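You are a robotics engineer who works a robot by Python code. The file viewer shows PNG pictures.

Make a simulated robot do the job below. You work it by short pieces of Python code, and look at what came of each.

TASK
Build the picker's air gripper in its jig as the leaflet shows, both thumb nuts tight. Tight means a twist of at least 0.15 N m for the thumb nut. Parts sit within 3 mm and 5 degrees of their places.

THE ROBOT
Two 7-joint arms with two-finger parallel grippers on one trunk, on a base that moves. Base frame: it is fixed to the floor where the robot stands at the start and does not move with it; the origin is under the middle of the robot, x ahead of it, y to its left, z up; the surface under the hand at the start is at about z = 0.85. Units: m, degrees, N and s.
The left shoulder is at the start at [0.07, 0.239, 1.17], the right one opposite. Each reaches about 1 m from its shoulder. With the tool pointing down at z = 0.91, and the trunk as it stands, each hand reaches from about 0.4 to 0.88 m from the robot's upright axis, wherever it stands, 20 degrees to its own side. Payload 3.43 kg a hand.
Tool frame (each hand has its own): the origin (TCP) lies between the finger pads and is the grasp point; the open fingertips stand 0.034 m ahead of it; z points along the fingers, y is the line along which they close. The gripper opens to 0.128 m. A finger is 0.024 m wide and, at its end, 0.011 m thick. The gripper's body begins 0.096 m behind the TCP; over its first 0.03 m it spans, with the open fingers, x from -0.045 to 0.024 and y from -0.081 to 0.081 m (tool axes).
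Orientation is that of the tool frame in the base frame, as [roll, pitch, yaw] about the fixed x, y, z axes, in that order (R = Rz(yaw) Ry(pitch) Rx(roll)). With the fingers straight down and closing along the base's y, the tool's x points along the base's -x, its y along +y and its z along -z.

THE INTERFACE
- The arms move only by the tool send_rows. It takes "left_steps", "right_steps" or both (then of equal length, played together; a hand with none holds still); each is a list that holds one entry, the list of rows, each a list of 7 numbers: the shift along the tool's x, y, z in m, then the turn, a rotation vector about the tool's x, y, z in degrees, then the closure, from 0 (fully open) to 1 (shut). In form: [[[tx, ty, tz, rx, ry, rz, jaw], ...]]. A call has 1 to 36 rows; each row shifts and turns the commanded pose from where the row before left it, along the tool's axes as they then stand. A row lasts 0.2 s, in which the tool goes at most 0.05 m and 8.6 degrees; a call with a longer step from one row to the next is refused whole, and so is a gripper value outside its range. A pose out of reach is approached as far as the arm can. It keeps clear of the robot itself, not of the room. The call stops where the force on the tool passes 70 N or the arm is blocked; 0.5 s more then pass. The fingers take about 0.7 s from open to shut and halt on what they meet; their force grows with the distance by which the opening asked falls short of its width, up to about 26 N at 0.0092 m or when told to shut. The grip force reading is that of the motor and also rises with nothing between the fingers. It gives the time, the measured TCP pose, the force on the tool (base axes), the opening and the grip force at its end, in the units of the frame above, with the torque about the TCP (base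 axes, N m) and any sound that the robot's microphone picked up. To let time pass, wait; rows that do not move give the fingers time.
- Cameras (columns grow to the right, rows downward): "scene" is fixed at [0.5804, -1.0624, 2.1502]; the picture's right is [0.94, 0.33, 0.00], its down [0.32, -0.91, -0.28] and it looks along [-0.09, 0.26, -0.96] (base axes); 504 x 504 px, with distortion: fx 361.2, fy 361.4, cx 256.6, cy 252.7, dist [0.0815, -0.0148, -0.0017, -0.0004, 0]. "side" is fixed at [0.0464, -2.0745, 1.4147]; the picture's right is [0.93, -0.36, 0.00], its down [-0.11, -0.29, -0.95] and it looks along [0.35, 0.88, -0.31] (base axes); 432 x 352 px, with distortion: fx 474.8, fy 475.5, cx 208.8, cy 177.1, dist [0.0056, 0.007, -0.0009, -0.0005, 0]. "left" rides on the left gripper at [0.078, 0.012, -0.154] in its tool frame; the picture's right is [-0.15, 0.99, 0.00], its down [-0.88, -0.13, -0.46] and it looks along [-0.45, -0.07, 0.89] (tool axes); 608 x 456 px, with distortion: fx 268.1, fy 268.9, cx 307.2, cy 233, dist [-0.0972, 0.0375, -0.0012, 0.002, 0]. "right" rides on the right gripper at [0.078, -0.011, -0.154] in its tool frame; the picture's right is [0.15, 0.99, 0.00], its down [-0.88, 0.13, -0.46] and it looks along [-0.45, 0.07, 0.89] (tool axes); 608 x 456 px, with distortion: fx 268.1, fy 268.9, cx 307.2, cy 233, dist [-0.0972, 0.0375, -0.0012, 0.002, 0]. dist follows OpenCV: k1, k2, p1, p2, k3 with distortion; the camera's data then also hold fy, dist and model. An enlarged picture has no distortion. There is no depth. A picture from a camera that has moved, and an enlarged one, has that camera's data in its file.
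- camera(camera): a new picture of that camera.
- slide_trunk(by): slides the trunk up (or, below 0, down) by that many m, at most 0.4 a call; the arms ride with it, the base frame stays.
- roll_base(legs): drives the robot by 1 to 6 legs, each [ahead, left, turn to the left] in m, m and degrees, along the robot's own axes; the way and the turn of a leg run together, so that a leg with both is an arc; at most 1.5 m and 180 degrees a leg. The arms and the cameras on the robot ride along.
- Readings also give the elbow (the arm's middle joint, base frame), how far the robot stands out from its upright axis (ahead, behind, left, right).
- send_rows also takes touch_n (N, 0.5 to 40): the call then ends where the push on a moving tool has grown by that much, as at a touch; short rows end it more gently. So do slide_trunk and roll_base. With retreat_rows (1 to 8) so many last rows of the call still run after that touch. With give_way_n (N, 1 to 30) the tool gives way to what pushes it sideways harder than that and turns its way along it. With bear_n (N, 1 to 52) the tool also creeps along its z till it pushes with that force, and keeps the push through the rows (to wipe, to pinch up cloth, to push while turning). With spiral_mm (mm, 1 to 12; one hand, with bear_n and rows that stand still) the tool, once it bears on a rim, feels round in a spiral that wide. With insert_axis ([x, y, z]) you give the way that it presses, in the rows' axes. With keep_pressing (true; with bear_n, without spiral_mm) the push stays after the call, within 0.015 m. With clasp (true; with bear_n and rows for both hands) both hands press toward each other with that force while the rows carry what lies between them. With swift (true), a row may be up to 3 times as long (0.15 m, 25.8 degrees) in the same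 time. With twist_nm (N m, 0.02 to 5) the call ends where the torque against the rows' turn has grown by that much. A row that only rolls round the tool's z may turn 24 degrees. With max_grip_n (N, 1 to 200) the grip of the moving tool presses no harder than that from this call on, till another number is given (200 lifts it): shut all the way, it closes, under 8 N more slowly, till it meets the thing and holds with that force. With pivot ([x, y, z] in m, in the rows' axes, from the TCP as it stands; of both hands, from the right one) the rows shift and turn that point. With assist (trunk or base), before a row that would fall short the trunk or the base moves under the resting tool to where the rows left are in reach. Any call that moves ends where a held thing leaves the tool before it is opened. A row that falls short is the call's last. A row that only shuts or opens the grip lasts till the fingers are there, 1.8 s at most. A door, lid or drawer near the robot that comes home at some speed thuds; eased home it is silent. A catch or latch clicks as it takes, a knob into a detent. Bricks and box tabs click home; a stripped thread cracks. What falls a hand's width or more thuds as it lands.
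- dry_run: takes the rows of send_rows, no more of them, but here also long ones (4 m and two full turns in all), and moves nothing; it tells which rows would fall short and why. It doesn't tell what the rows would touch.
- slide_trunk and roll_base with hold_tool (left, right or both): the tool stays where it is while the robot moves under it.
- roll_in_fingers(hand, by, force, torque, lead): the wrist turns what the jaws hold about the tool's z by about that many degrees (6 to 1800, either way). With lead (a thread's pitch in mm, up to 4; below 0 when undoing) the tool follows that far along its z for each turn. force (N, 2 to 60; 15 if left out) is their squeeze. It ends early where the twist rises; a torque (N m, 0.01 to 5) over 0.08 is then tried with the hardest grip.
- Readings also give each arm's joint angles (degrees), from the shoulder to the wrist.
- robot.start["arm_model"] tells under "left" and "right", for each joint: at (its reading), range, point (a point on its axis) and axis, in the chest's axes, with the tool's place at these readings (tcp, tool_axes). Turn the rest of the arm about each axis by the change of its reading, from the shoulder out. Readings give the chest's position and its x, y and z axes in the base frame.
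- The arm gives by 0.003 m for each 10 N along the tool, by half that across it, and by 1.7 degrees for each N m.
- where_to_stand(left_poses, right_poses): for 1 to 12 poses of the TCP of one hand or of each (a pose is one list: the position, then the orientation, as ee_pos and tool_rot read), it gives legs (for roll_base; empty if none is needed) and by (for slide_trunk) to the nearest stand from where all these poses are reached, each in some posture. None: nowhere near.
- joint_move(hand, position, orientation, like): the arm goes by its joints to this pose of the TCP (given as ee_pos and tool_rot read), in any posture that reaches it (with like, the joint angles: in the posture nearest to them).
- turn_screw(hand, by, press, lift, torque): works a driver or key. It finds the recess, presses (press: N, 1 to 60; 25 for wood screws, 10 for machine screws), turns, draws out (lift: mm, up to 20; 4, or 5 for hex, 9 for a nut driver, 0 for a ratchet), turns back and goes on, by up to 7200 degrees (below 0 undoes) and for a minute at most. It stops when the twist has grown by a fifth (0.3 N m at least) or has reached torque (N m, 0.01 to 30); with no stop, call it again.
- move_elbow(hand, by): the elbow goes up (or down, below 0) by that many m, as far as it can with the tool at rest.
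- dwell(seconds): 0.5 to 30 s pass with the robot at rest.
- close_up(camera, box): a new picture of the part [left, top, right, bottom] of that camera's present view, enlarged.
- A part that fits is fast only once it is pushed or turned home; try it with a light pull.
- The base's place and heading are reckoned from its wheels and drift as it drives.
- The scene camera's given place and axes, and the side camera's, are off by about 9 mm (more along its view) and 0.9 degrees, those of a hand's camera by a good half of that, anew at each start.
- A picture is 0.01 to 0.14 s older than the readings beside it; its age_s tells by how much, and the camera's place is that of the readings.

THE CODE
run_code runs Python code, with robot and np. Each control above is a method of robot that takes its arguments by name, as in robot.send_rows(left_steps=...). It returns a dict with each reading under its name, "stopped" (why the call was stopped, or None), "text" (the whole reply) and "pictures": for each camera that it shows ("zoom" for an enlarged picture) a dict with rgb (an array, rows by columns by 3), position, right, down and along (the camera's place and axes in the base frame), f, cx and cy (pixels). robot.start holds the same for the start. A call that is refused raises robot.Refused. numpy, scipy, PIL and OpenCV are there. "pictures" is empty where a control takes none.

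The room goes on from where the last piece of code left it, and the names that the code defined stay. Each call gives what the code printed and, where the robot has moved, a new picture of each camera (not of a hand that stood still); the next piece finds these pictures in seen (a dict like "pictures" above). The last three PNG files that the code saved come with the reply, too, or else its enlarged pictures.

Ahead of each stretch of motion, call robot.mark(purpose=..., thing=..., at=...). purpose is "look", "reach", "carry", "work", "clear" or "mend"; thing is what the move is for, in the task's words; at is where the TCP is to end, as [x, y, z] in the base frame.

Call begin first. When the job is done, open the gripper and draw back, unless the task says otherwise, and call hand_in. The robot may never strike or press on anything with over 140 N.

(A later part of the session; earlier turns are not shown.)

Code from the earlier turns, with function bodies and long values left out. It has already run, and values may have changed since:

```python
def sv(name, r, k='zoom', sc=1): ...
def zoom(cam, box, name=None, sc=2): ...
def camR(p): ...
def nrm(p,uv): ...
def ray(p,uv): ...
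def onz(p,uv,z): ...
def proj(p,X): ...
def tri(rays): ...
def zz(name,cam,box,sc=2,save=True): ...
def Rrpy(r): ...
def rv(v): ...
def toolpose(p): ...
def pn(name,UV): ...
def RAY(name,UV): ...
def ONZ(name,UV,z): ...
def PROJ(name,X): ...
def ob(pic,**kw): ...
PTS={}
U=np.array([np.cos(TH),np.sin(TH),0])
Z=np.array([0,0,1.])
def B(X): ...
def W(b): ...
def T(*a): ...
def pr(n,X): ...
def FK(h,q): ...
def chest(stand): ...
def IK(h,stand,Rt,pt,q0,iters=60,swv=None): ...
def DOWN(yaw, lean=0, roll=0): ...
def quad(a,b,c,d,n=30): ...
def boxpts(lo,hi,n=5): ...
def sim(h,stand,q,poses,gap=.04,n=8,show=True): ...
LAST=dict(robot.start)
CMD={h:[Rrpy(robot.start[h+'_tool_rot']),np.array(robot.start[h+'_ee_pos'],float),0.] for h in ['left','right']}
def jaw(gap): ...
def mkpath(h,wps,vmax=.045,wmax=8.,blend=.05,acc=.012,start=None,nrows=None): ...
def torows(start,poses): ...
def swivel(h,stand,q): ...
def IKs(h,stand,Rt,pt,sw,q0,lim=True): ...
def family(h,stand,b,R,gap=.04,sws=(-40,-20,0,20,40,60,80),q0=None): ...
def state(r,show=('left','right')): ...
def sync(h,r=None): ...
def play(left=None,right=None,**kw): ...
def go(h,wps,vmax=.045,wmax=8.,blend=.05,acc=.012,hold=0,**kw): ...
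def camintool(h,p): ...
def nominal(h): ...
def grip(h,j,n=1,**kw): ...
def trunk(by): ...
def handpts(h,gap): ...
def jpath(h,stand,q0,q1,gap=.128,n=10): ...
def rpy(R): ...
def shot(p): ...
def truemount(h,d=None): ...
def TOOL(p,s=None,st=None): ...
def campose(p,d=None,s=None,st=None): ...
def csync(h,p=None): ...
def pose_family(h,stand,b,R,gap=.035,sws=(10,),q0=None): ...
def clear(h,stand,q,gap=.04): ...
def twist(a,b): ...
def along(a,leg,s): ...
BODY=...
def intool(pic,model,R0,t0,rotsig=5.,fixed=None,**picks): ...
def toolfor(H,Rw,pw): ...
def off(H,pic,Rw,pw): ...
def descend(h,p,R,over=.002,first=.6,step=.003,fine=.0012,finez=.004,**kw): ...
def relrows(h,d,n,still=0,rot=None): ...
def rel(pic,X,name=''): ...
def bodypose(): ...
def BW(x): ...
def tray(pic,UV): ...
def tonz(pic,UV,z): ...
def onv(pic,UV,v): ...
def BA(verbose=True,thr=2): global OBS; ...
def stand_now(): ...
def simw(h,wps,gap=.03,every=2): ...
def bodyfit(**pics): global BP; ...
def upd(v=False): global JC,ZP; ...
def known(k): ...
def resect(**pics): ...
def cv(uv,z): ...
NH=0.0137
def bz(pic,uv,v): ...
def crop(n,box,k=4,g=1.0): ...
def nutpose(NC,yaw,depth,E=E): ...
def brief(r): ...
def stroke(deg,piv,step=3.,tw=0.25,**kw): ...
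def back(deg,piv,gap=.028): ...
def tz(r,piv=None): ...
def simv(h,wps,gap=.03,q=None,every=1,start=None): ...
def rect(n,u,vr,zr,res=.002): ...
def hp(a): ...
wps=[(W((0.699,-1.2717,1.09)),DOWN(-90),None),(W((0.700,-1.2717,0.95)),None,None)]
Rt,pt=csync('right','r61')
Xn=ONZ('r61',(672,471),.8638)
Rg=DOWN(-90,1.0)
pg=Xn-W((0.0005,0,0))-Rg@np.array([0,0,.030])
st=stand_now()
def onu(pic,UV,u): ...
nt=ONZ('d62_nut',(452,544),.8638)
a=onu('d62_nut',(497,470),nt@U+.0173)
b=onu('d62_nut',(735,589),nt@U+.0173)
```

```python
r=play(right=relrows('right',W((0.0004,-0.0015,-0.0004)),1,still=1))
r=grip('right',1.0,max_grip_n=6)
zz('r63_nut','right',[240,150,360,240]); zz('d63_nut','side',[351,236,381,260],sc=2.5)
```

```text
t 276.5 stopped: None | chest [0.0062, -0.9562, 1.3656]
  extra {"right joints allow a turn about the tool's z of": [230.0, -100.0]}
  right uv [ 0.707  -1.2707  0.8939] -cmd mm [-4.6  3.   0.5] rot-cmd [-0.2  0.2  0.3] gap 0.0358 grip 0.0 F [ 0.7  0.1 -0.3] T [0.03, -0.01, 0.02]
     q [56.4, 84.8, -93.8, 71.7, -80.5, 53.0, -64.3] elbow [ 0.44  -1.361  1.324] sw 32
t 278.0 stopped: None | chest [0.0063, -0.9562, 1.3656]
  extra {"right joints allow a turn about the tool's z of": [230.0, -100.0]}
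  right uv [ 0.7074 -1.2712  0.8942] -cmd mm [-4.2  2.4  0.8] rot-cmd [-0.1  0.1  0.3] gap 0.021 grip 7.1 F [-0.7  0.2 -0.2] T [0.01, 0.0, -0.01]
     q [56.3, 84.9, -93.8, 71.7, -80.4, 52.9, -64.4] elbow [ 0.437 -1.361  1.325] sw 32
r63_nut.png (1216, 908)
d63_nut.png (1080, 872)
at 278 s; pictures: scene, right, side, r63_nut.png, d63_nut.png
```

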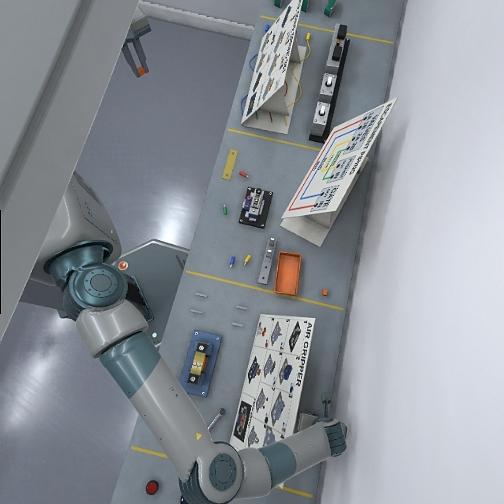

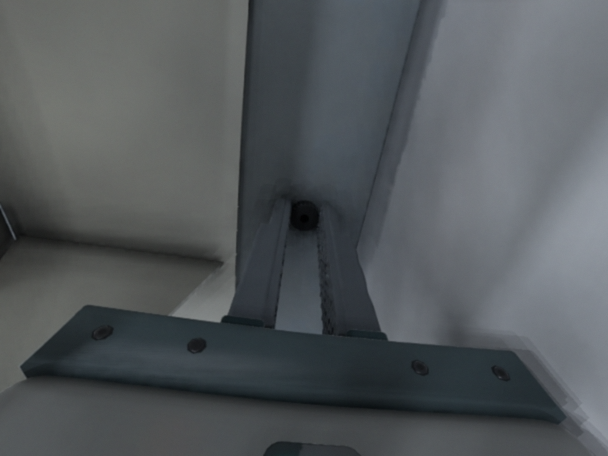

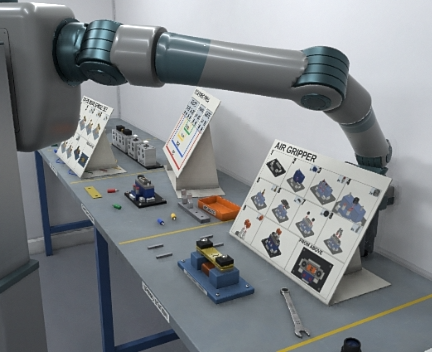

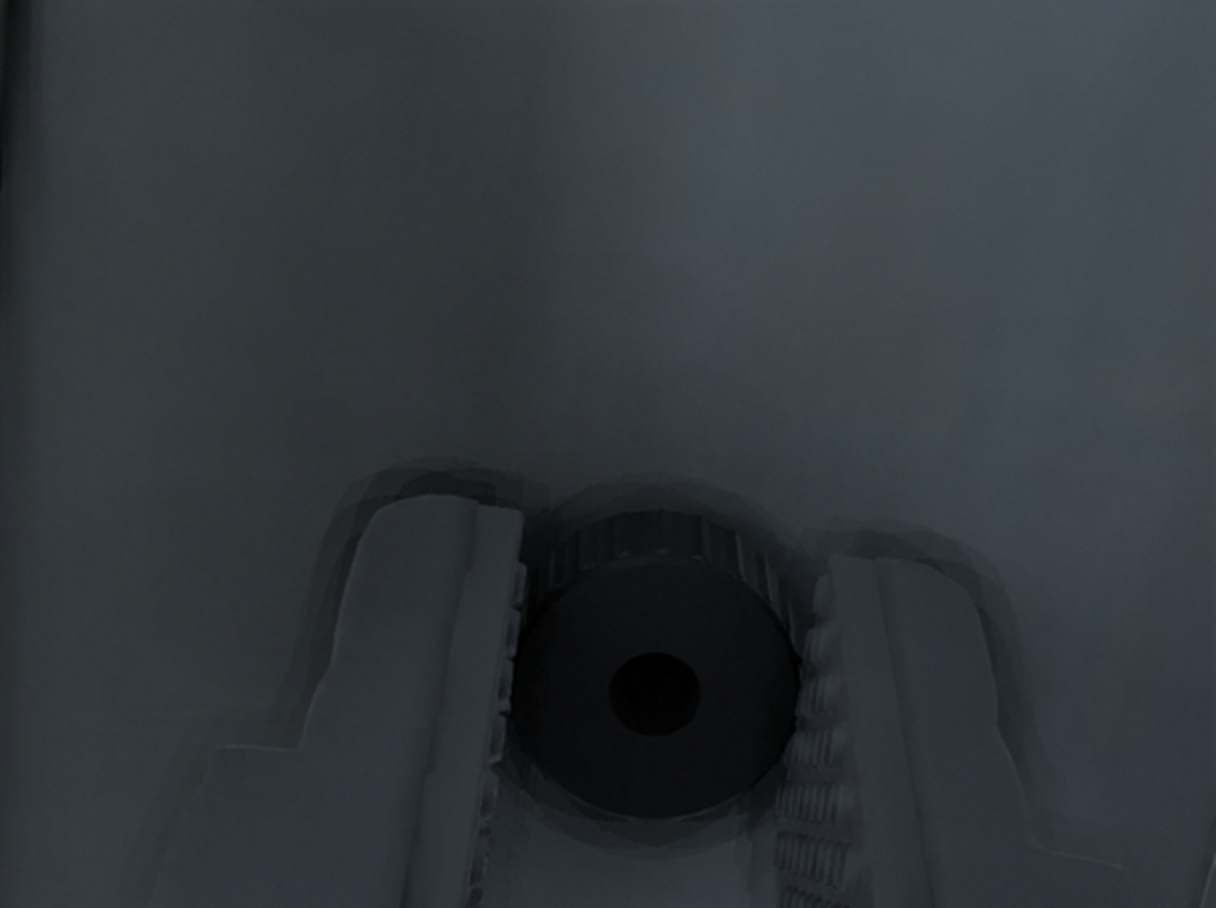

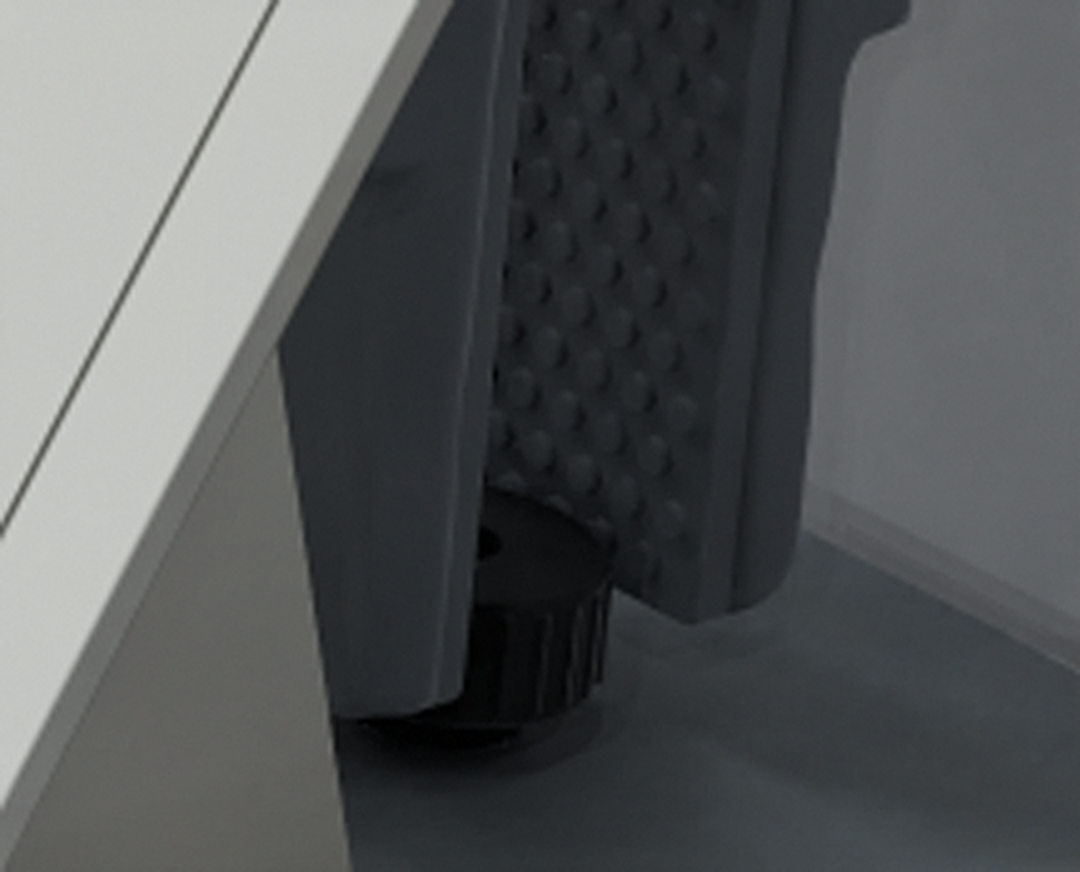

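```python
zt=0.0305; hn=tonz('r63_nut',(655,694),zt); print(hn*1000)
Rt,pt=csync('right','r63_nut'); print(B(pt))
CMD['right'][1]=W((0.7118,-1.2722,0.8638))-Rt@hn; pt=CMD['right'][1]; print(B(pt))
STR=BW((-0.4,-37.95+1.0,60))
ph=STR+Z*(NH+0.005)-DOWN(-90)@hn
robot.mark(purpose='carry',thing='second thumb nut',at=[float(x) for x in ph-Z*0.01])
w1=[(pt+W((-0.002,0,0.02)),None,None),(W((0.700,-1.272,0.965)),DOWN(-90),None),(W((0.698,-1.272,1.20)),None,None),(W((0.56,-0.97,1.19)),None,None),(W((0.42,-0.78,1.11)),None,None),(np.r_[ph[:2],1.02],None,None),(ph,None,None)]
ps=mkpath('right',w1,vmax=.045,acc=.007,blend=.05); print(len(ps))
simw('right',w1,.021)
d=robot.dry_run(right_steps=[torows(CMD['right'],ps)]); print(d['text'][:300])
r=play(right=ps+[ps[-1]]*2,max_grip_n=14)
zz('r64_nut','right',[214,130,394,265]); zz('d64','side',[136,171,156,187],sc=2.5)
```

```text
[ 0.348   0.0859 30.5   ]
[ 0.7118 -1.2731  0.8922]
[ 0.7112 -1.2724  0.8943]
32
model offset [-3.1  1.3  3.2]
29 rows; worst ('hand-wall', 0.007, array([ 0.711, -1.272,  0.901])) err 0.000 end [  66.   26.  -83.  104. -112.   91.   28.] [ 0.49 -0.95  1.21] {'hand-ESC': 0.081, 'upper-AG': 0.102, 'fore-AG': 0.107}
every row is in reach
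t 285.7 stopped: None | chest [0.0062, -0.9537, 1.3639]
  extra {"right joints allow a turn about the tool's z of": [150.0, -200.0]}
  right uv [ 0.3549 -0.6406  0.9701] -cmd mm [-5.1  3.   0.9] rot-cmd [0.2 0.1 0.2] gap 0.0208 grip 12.0 F [0.4 0.5 0.1] T [-0.02, 0.0, -0.05]
     q [68.6, 26.0, -85.9, 105.1, -110.1, 89.4, 30.2] elbow [ 0.497 -0.955  1.221] sw -10
r64_nut.png (1216, 908)
d64.png (1080, 872)
at 286 s; pictures: scene, right, side, r64_nut.png, d64.png
```

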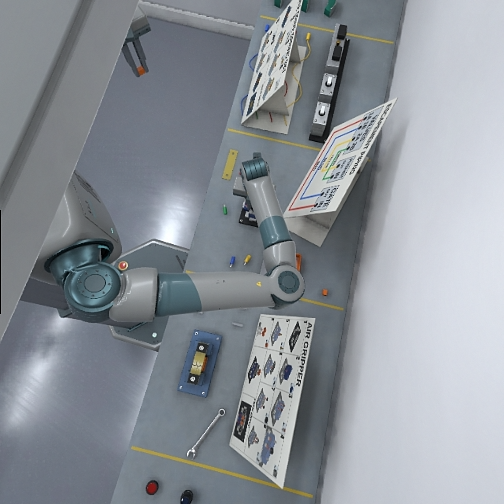

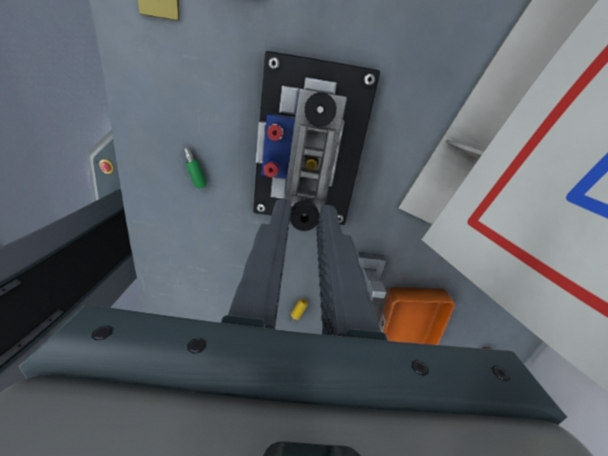

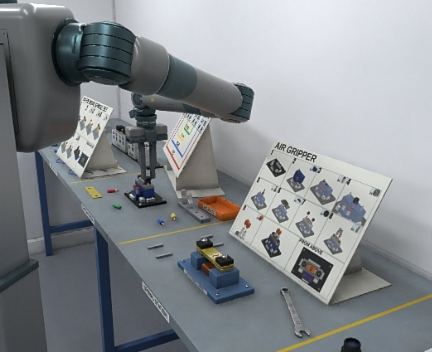

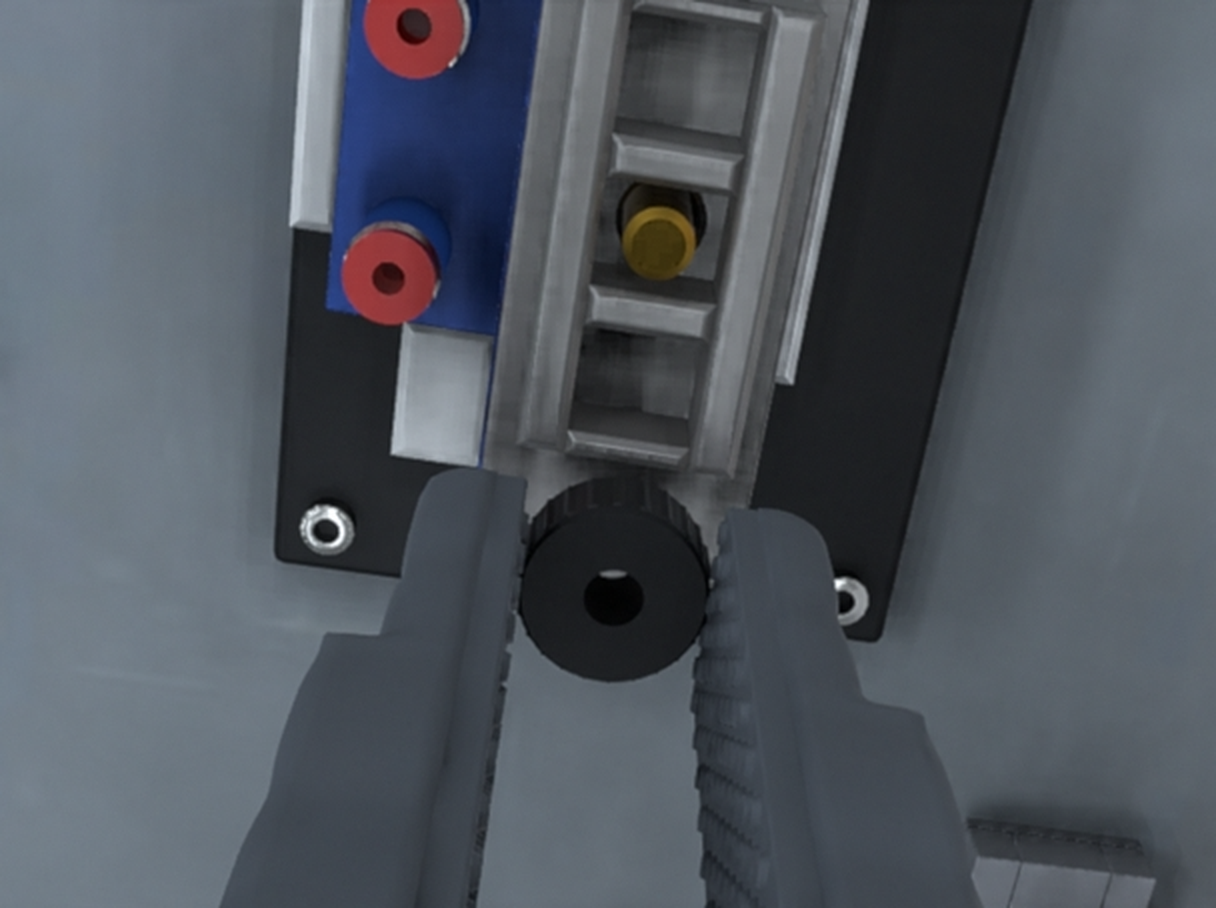

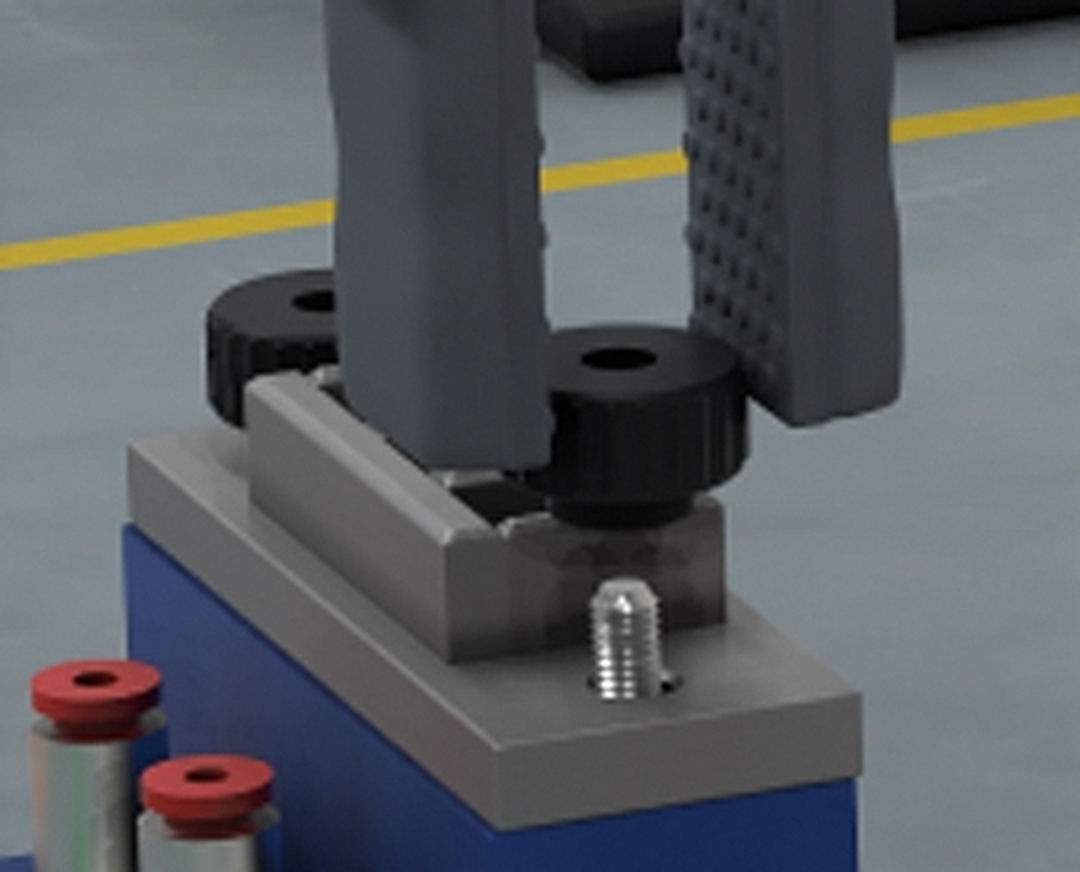

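```python
zz('r64_wide','right',[190,45,440,232])
for k in ['jFL','jBL','jFR','jBR']: print(k,PROJ('r64_wide',PTS[k]).round(0))
```

```text
r64_wide.png (1216, 908)
jFL [408. 102.]
jBL [863. 183.]
jFR [356. 798.]
jBR [716. 847.]
at 286 s; pictures: r64_wide.png
```

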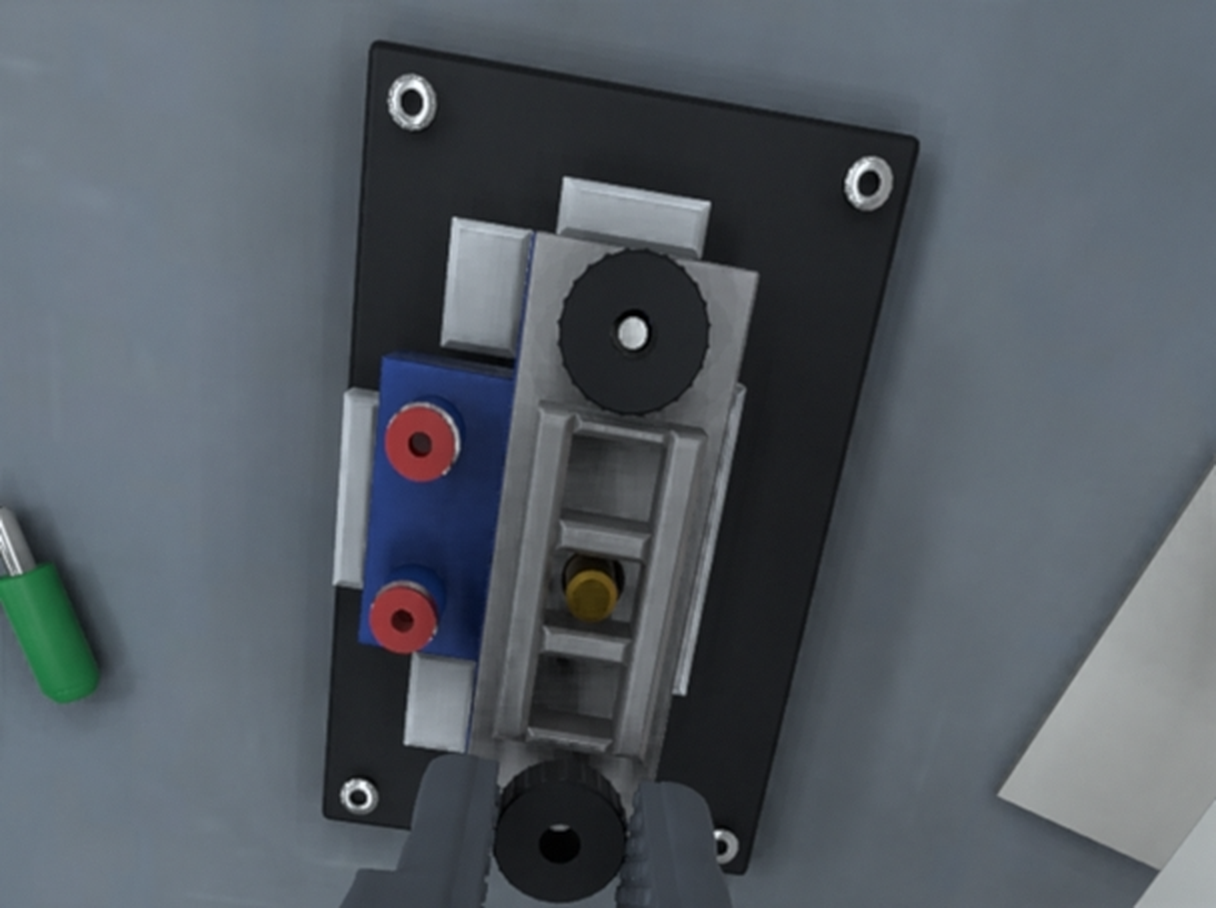

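```python
resect(r64_wide=dict(jFL=(412,102),jBL=(869,183),jFR=(359,796),jBR=(719,846)),r64_nut=dict(jFR=(327,530)))
bodyfit(r64_wide=dict(stL=(632,333),F_L=(420,443),F_R=(402,620),bPL=(382,358),bPR=(359,641)),r64_nut=dict(F_L=(414,25),F_R=(388,277)),d64=dict(stR=(624,585),F_L=(96,680),F_R=(207,776),bTBR=(857,776),bTFL=(122,526)))
Rt,pt=TOOL('r64_nut'); hn2=tonz('r64_nut',(613,598),zt); print(hn2*1000)
nb=pt+Rt@(hn2+np.array([0,0,NH])); print('collar bottom minus stud top',(B(nb-BW(BODY['stR']))*1000).round(2))
rel('r64_nut',BW(BODY['stR']),'stud')
print(PROJ('d64',nb),PROJ('d64',pt+Rt@hn2),PROJ('d64',BW(BODY['stR'])))
```

```text
resect [-0.7 -0.1  0.2] [-0.03  0.01  0.05] rms 0.44 max 0.9
body rel jig mm [ 0.35 -0.41  0.08] yaw -0.46 rms 1.00
[ 0.4889 -0.0182 30.5   ]
collar bottom minus stud top [0.67 1.46 5.46]
stud minus tool, uv mm [ -0.63  -0.84 -49.66] tool tilt [  0.19   0.08 -89.87]
[621.6891 519.2955] [615.5444 369.5406] [622.9569 584.5375]
at 286 s; pictures: none, as the robot has not moved
```

```python
Rt,pt=csync('right','r64_nut')
r=play(right=relrows('right',W((-0.0006,-0.0014,-0.0045)),3,still=1))
zz('r65_nut','right',[214,130,394,265],save=False); zz('r65_wide','right',[190,45,440,232]); zz('d65','side',[136,171,156,187],sc=2.5)
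```

```text
t 286.7 stopped: None | chest [0.0061, -0.9537, 1.3639]
  extra {"right joints allow a turn about the tool's z of": [150.0, -200.0]}
  right uv [ 0.3537 -0.6449  0.9666] -cmd mm [-5.9 -0.2  1.3] rot-cmd [0.03 0.17 0.07] gap 0.0208 grip 12.4 F [ 0.7  0.4 -1. ] T [0.02, -0.04, 0.02]
     q [68.3, 26.2, -86.1, 105.2, -110.5, 89.2, 30.2] elbow [ 0.495 -0.956  1.219] sw -10
r65_wide.png (1216, 908)
d65.png (1080, 872)
at 287 s; pictures: scene, right, side, r65_wide.png, d65.png
```

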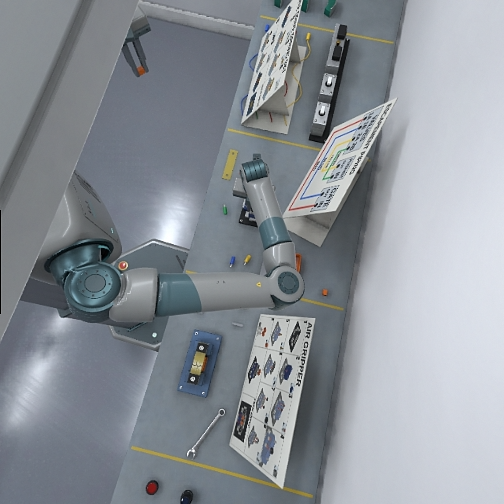

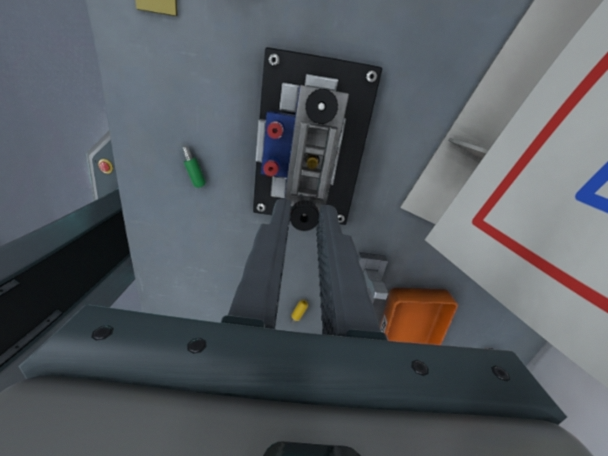

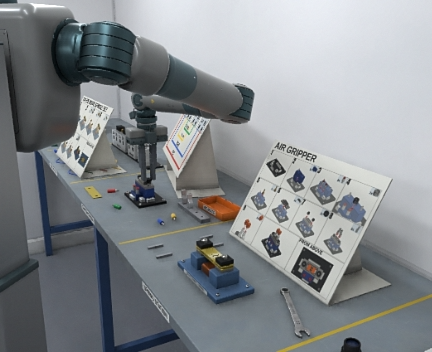

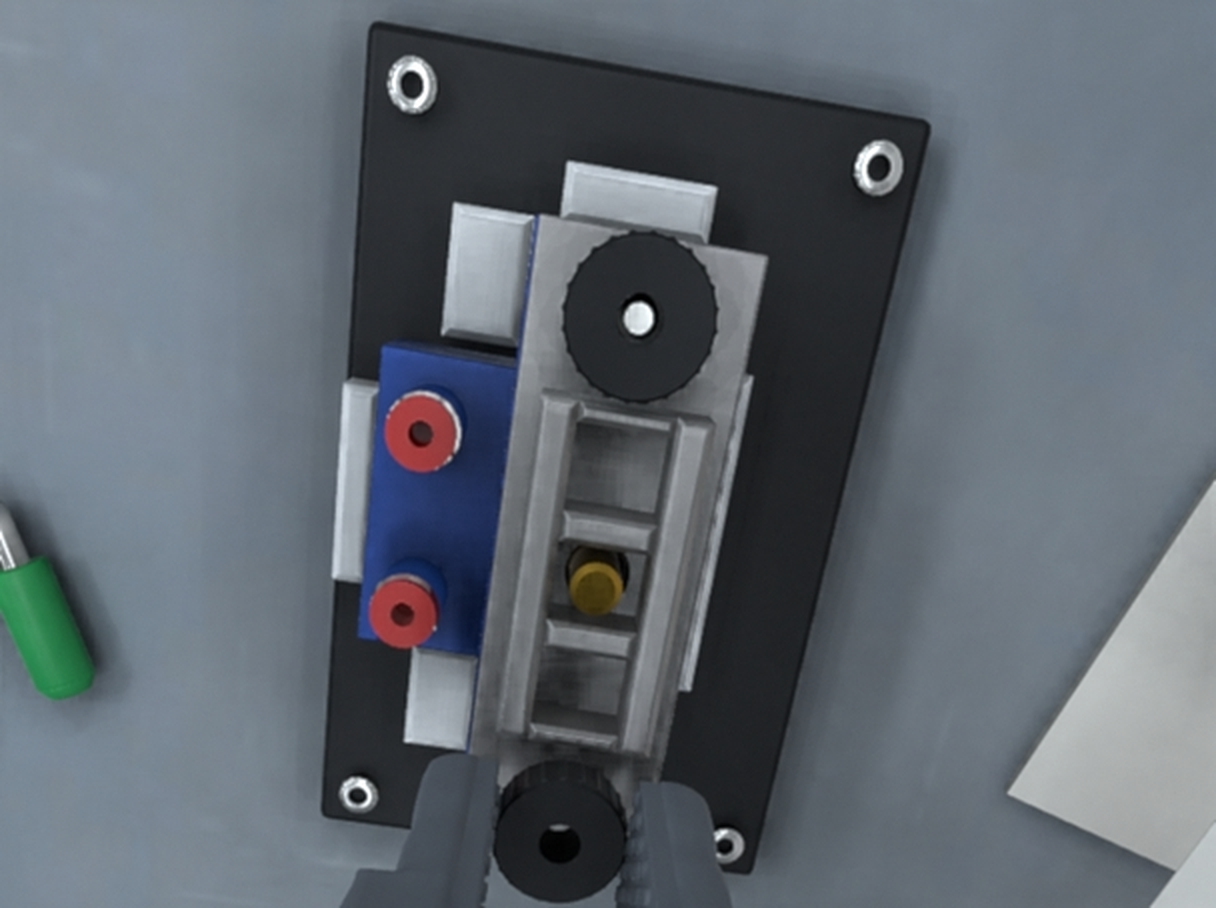

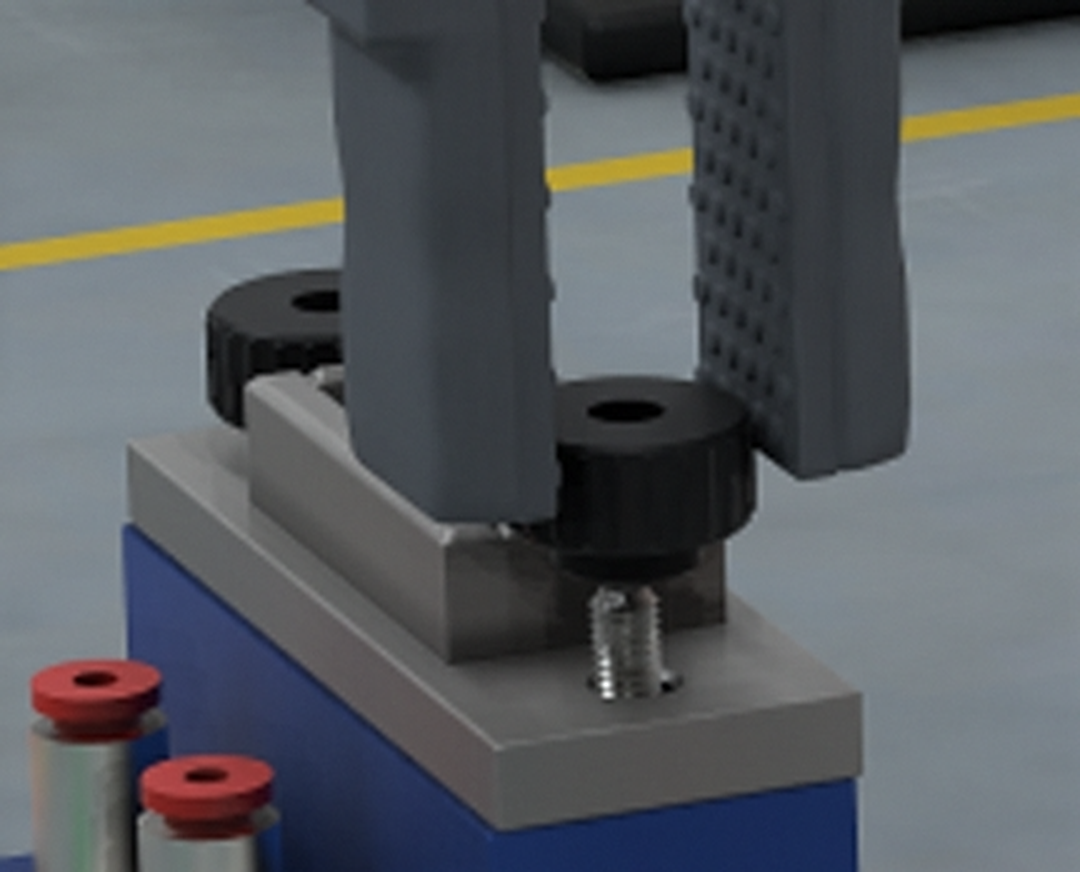

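```python
resect(r65_wide=dict(jFL=(412,84),jBL=(878,167),jFR=(358,794),jBR=(724,845),stL=(638,316),F_L=(420,432),F_R=(401,613)))
Rt,pt=TOOL('r65_wide')
nb=pt+Rt@(hn2+np.array([0,0,NH])); print('collar bottom minus stud top',(B(nb-BW(BODY['stR']))*1000).round(2))
print(PROJ('d65',nb),PROJ('d65',pt+Rt@hn2),'seen top (626,411)')
```

```text
resect [ 0.3 -0.   1. ] [0.06 0.07 0.07] rms 0.44 max 1.0
collar bottom minus stud top [ 0.74 -0.86  1.35]
[633.8721 571.2541] [628.243  421.5063] seen top (626,411)
at 287 s; pictures: none, as the robot has not moved
```

```python
Rt,pt=csync('right','r65_wide')
d=W((-0.0005,0.0007,0))
zs=[.0006,.0014,.0022,.003,.004,.005,.006,.007,.008,.0088]
r=play(right=[[Rt,pt+d-Z*z,1.0] for z in zs],touch_n=3.5)
zz('r66_wide','right',[190,45,440,232]); zz('d66','side',[136,171,156,187],sc=2.5)
```

```text
t 289.3 stopped: stopped in row 10 (right hand): the force on the tool changed by as much as was asked; the commanded pose now lies on the row's line, as far along as the tool got | chest [0.006, -0.9539, 1.3638]
  extra {"right joints allow a turn about the tool's z of": [160.0, -200.0], 'stopped in row 10 (right hand)': "the force on the tool changed by as much as was asked; the commanded pose now lies on the row's line, as far along as the tool got"}
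  right uv [ 0.3527 -0.6442  0.9591] -cmd mm [-7.3  0.7  2.2] rot-cmd [-0.08 -0.01  0.06] gap 0.0208 grip 12.6 F [-2.1 -1.1  0.3] T [-0.05, 0.01, -0.02]
     q [67.8, 26.0, -86.4, 104.7, -111.0, 88.8, 30.0] elbow [ 0.495 -0.954  1.214] sw -10
time: 289.3
left_ee_pos: [-0.0269, -0.3919, 1.2066]
left_tool_rot: [180.0, -0.2, -35.2]
left_force: [0.1, 0.3, -0.7]
left_ft_torque: [0.04, 0.01, 0.01]
left_finger_gap: 0.0194
left_gripper_force: 5.9
left_joint angles: [98.7, 79.2, -84.2, 133.6, -78.9, 99.0, -28.0]
left_elbow: [-0.3631, -0.3852, 1.386]
right_ee_pos: [0.4202, -0.6023, 0.9591]
right_tool_rot: [-179.9, -0.1, 96.4]
right_force: [-2.0, -1.3, 0.3]
right_ft_torque: [-0.05, 0.01, -0.02]
right_finger_gap: 0.0208
right_gripper_force: 12.6
right_joint angles: [67.8, 26.0, -86.4, 104.7, -111.0, 88.8, 30.0]
right_elbow: [0.5955, -0.895, 1.
r66_wide.png (1216, 908)
d66.png (1080, 872)
at 289 s; pictures: scene, right, side, r66_wide.png, d66.png
```

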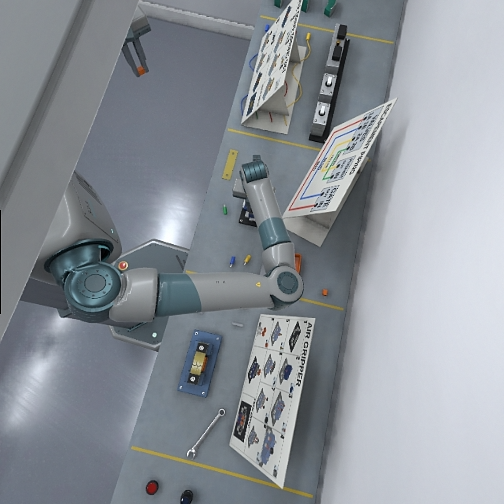

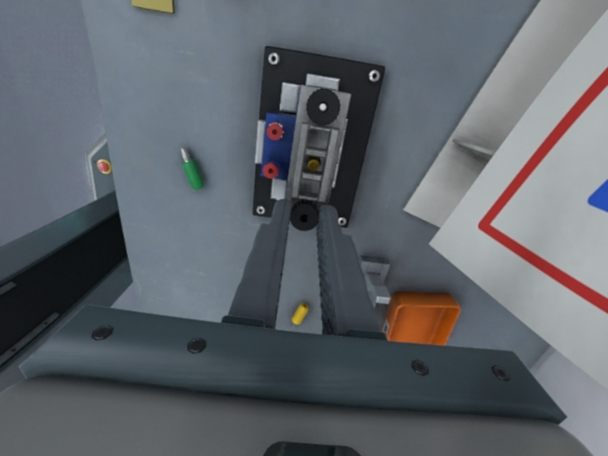

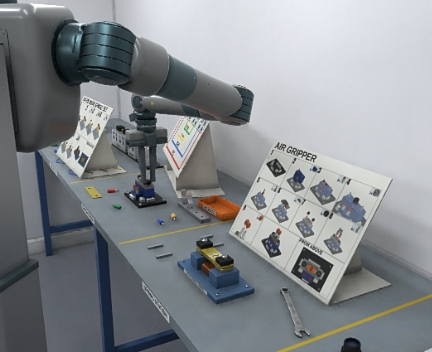

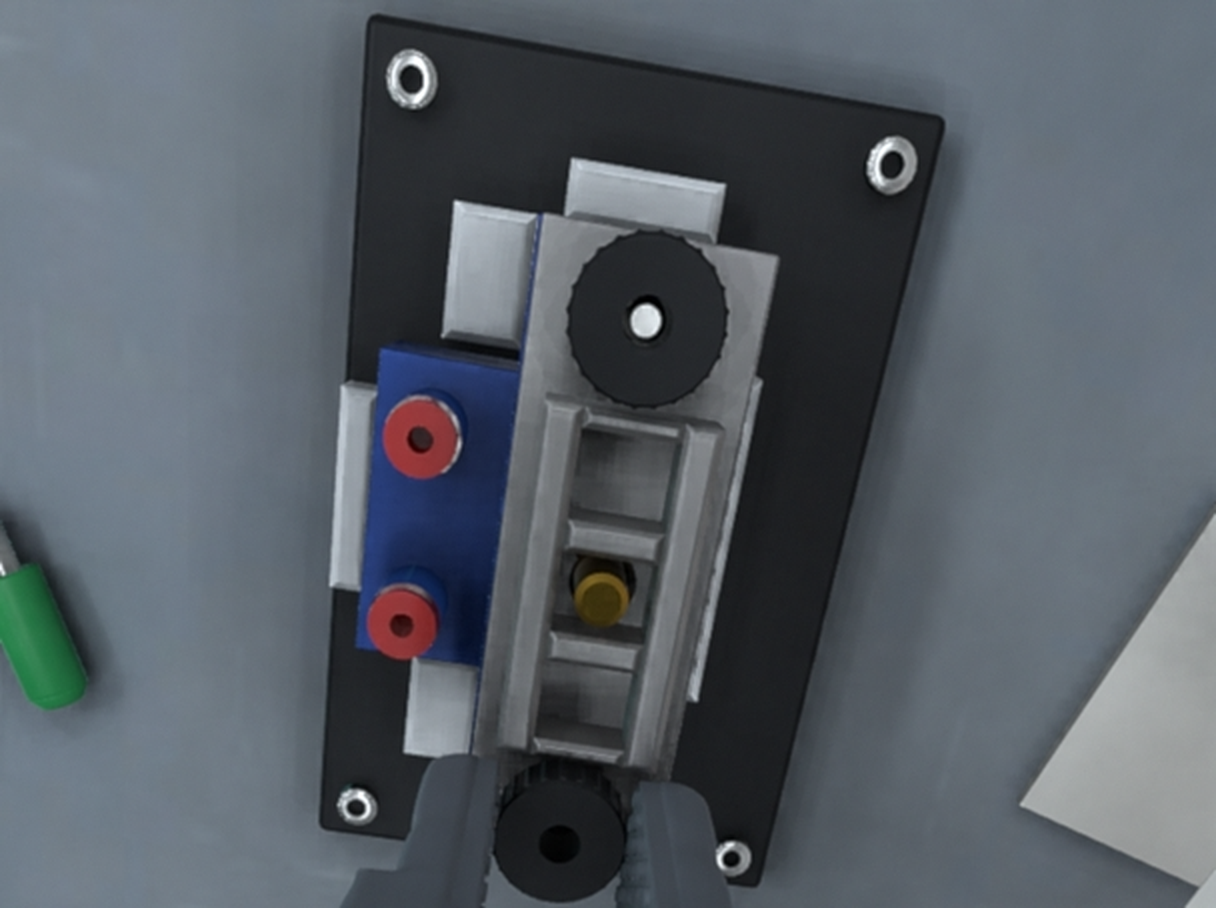

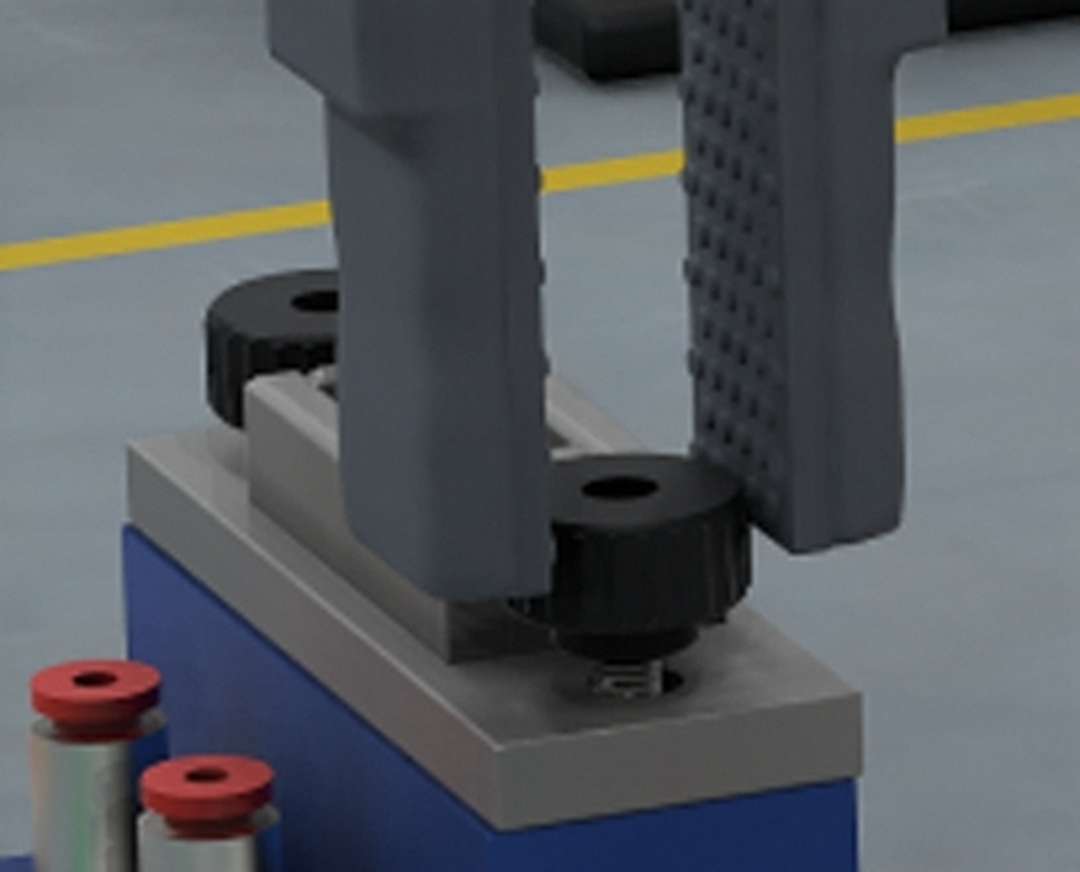

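```python
print('nut top',bz('d66',(620,487),-37.95),'collar',bz('d66',(625,639),-37.95),'tips',bz('d66',(549,592),-37.95-12.5),bz('d66',(795,554),-37.95-12.5))
robot.mark(purpose='work',thing='second thumb nut',at=[float(x) for x in CMD['right'][1]*0+BW((0,-37.95,64+34))])
r=robot.roll_in_fingers(hand='right',by=990,force=12,lead=0.33)
print('\n'.join(l for l in r['text'].split('\n') if not l.startswith('left') and not l.startswith('chest')))
state(r,show=['right'])
zz('r67_nut','right',[214,130,394,265]); zz('d67','side',[136,171,156,187],sc=2.5)
```

```text
nut top [  0.1 -37.9  68.9] collar [ -0. -38.  55.] tips [-11.3 -50.5  64.7] [ 11.4 -50.4  64.7]
time: 344.4
right_ee_pos: [0.4206, -0.6022, 0.9588]
right_tool_rot: [179.8, -0.4, 6.6]
right_force: [-0.4, -0.2, 0.6]
right_mean force: [-0.16, 0.21, -0.1]
right_ft_torque: [0.01, 0.0, -0.01]
right_finger_gap: 0.0335
right_gripper_force: 0.0
right_joint angles: [54.2, 22.9, -67.8, 104.6, -121.2, 103.4, 113.0]
right_elbow: [0.556, -0.9077, 1.1364]
trunk travel left (down, up): [-0.845, 0.095]
robot x, y, heading: [0.0042, -0.9555, 48.2]
stands out: [0.631, 0.299, 0.73, 0.452]
fingers rolled: 990.0
strokes: 7
t 344.4 stopped: None | chest [0.0059, -0.9538, 1.3639]
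  extra {'fingers rolled': 990.0, 'strokes': 7}
  right uv [ 0.3531 -0.6441  0.9588] -cmd mm [ 0.4  0.1 -0.3] rot-cmd [  0.    -0.47 -89.8 ] gap 0.0335 grip 0.0 F [-0.4 -0.2  0.6] T [0.01, 0.0, -0.01]
     q [54.2, 22.9, -67.8, 104.6, -121.2, 103.4, 113.0] elbow [ 0.455 -0.962  1.136] sw -28
r67_nut.png (1216, 908)
d67.png (1080, 872)
at 344 s; pictures: scene, right, side, r67_nut.png, d67.png
```

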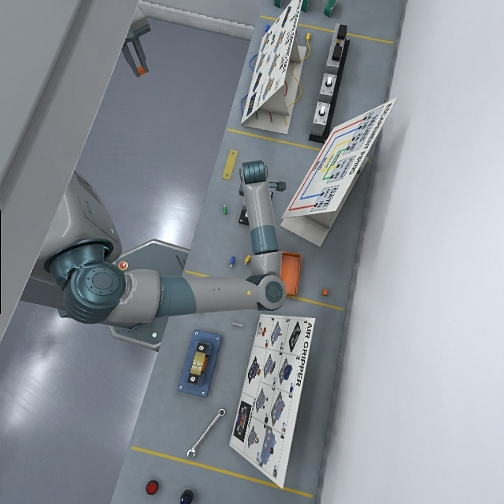

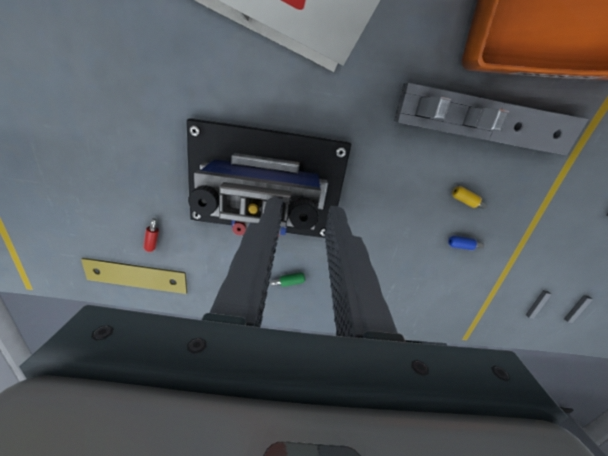

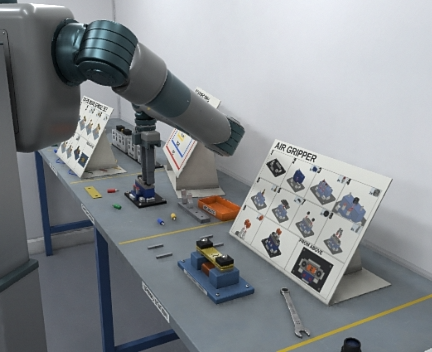

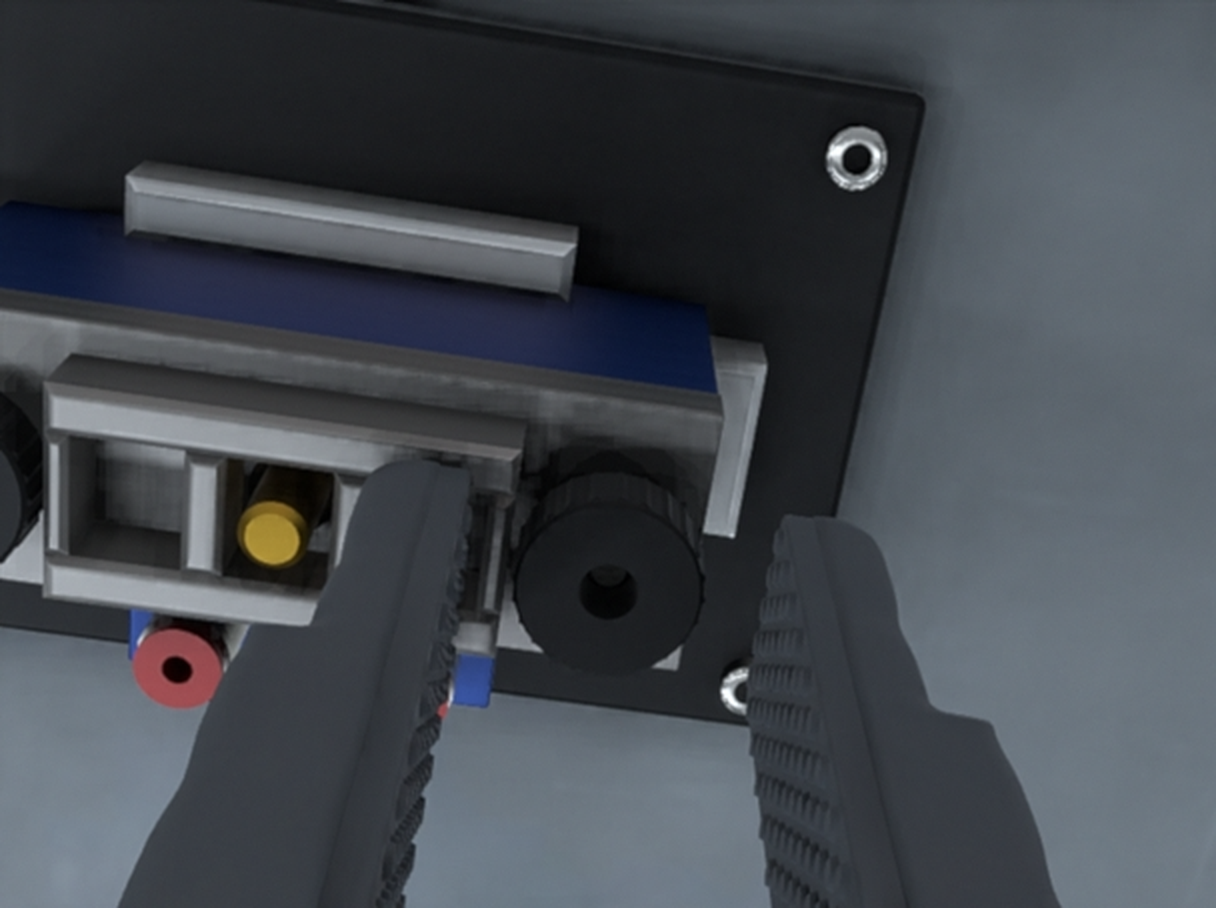

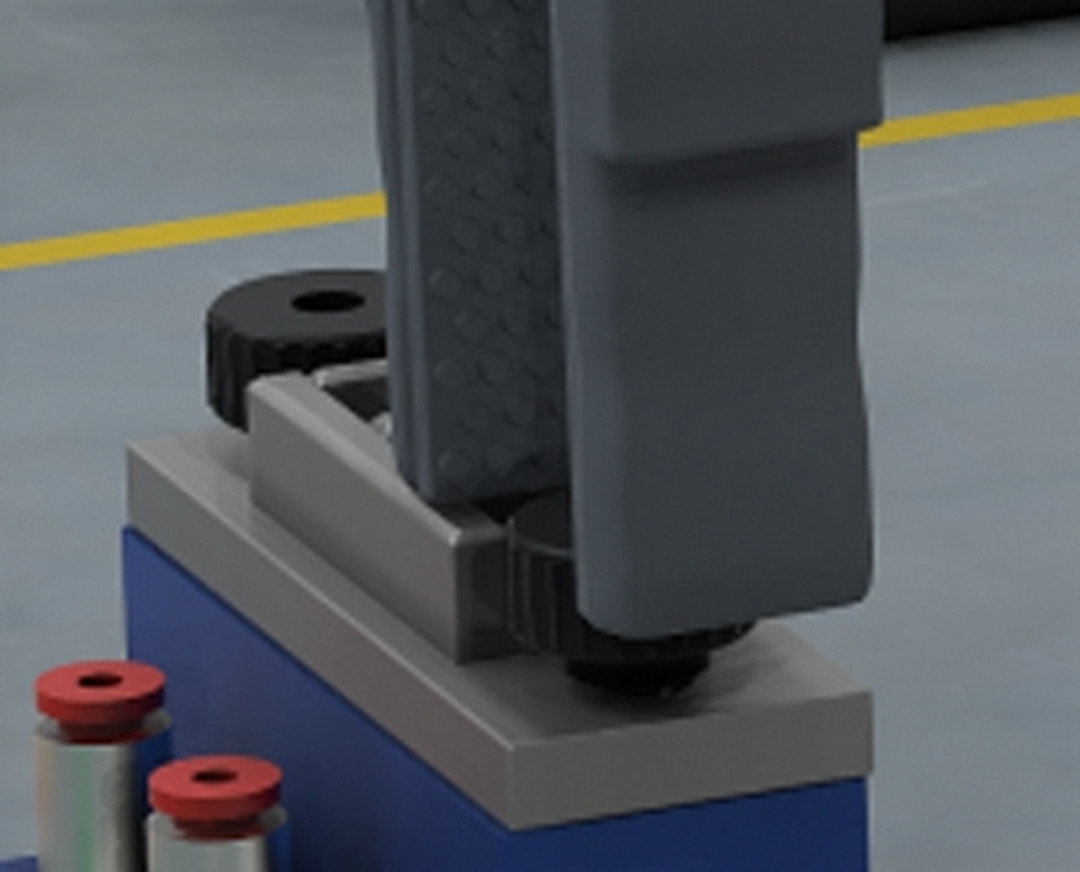

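```python
print('collar',bz('d67',(638,670),-37.95),'nut left',bz('d67',(509,535),-37.95+3.7),'tip',bz('d67',(437,504),-37.95+16.75))
print(clear('right',stand_now(),np.array(LAST['right_joint angles'])))
r=robot.roll_in_fingers(hand='right',by=450,force=12,lead=0.15)
print('\n'.join(l for l in r['text'].split('\n') if not l.startswith('left') and not l.startswith('chest')))
state(r,show=['right'])
zz('r68_nut','right',[214,130,394,265]); zz('d68','side',[136,171,156,187],sc=2.5)
```

```text
collar [  1.1 -37.9  52. ] nut left [ -9.  -34.3  64.8] tip [-10.9 -21.3  64.2]
({'hand-ESC': 0.093, 'upper-AG': 0.098, 'fore-AG': 0.103}, array([ 0.4591, -0.9584,  1.1386]))
time: 377.2
right_ee_pos: [0.422, -0.6022, 0.9593]
right_tool_rot: [179.9, 0.0, 96.5]
right_force: [0.5, -0.7, -0.7]
right_mean force: [0.37, 0.27, 0.17]
right_ft_torque: [-0.03, -0.01, -0.03]
right_finger_gap: 0.0325
right_gripper_force: 0.0
right_joint angles: [63.8, 25.5, -81.0, 104.6, -113.7, 93.0, 28.2]
right_elbow: [0.5894, -0.8996, 1.1898]
trunk travel left (down, up): [-0.844, 0.096]
robot x, y, heading: [0.0042, -0.9555, 48.2]
stands out: [0.608, 0.299, 0.73, 0.462]
fingers rolled: 450.0
strokes: 4
t 377.2 stopped: None | chest [0.006, -0.9537, 1.3639]
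  extra {'fingers rolled': 450.0, 'strokes': 4}
  right uv [ 0.3545 -0.6443  0.9593] -cmd mm [ 1.8 -0.1  0.2] rot-cmd [-0.1 -0.2  0.1] gap 0.0325 grip 0.0 F [ 0.4 -0.7 -0.7] T [-0.03, -0.01, -0.03]
     q [63.8, 25.5, -81.0, 104.6, -113.7, 93.0, 28.2] elbow [ 0.489 -0.958  1.19 ] sw -15
r68_nut.png (1216, 908)
d68.png (1080, 872)
at 377 s; pictures: scene, right, side, r68_nut.png, d68.png
```

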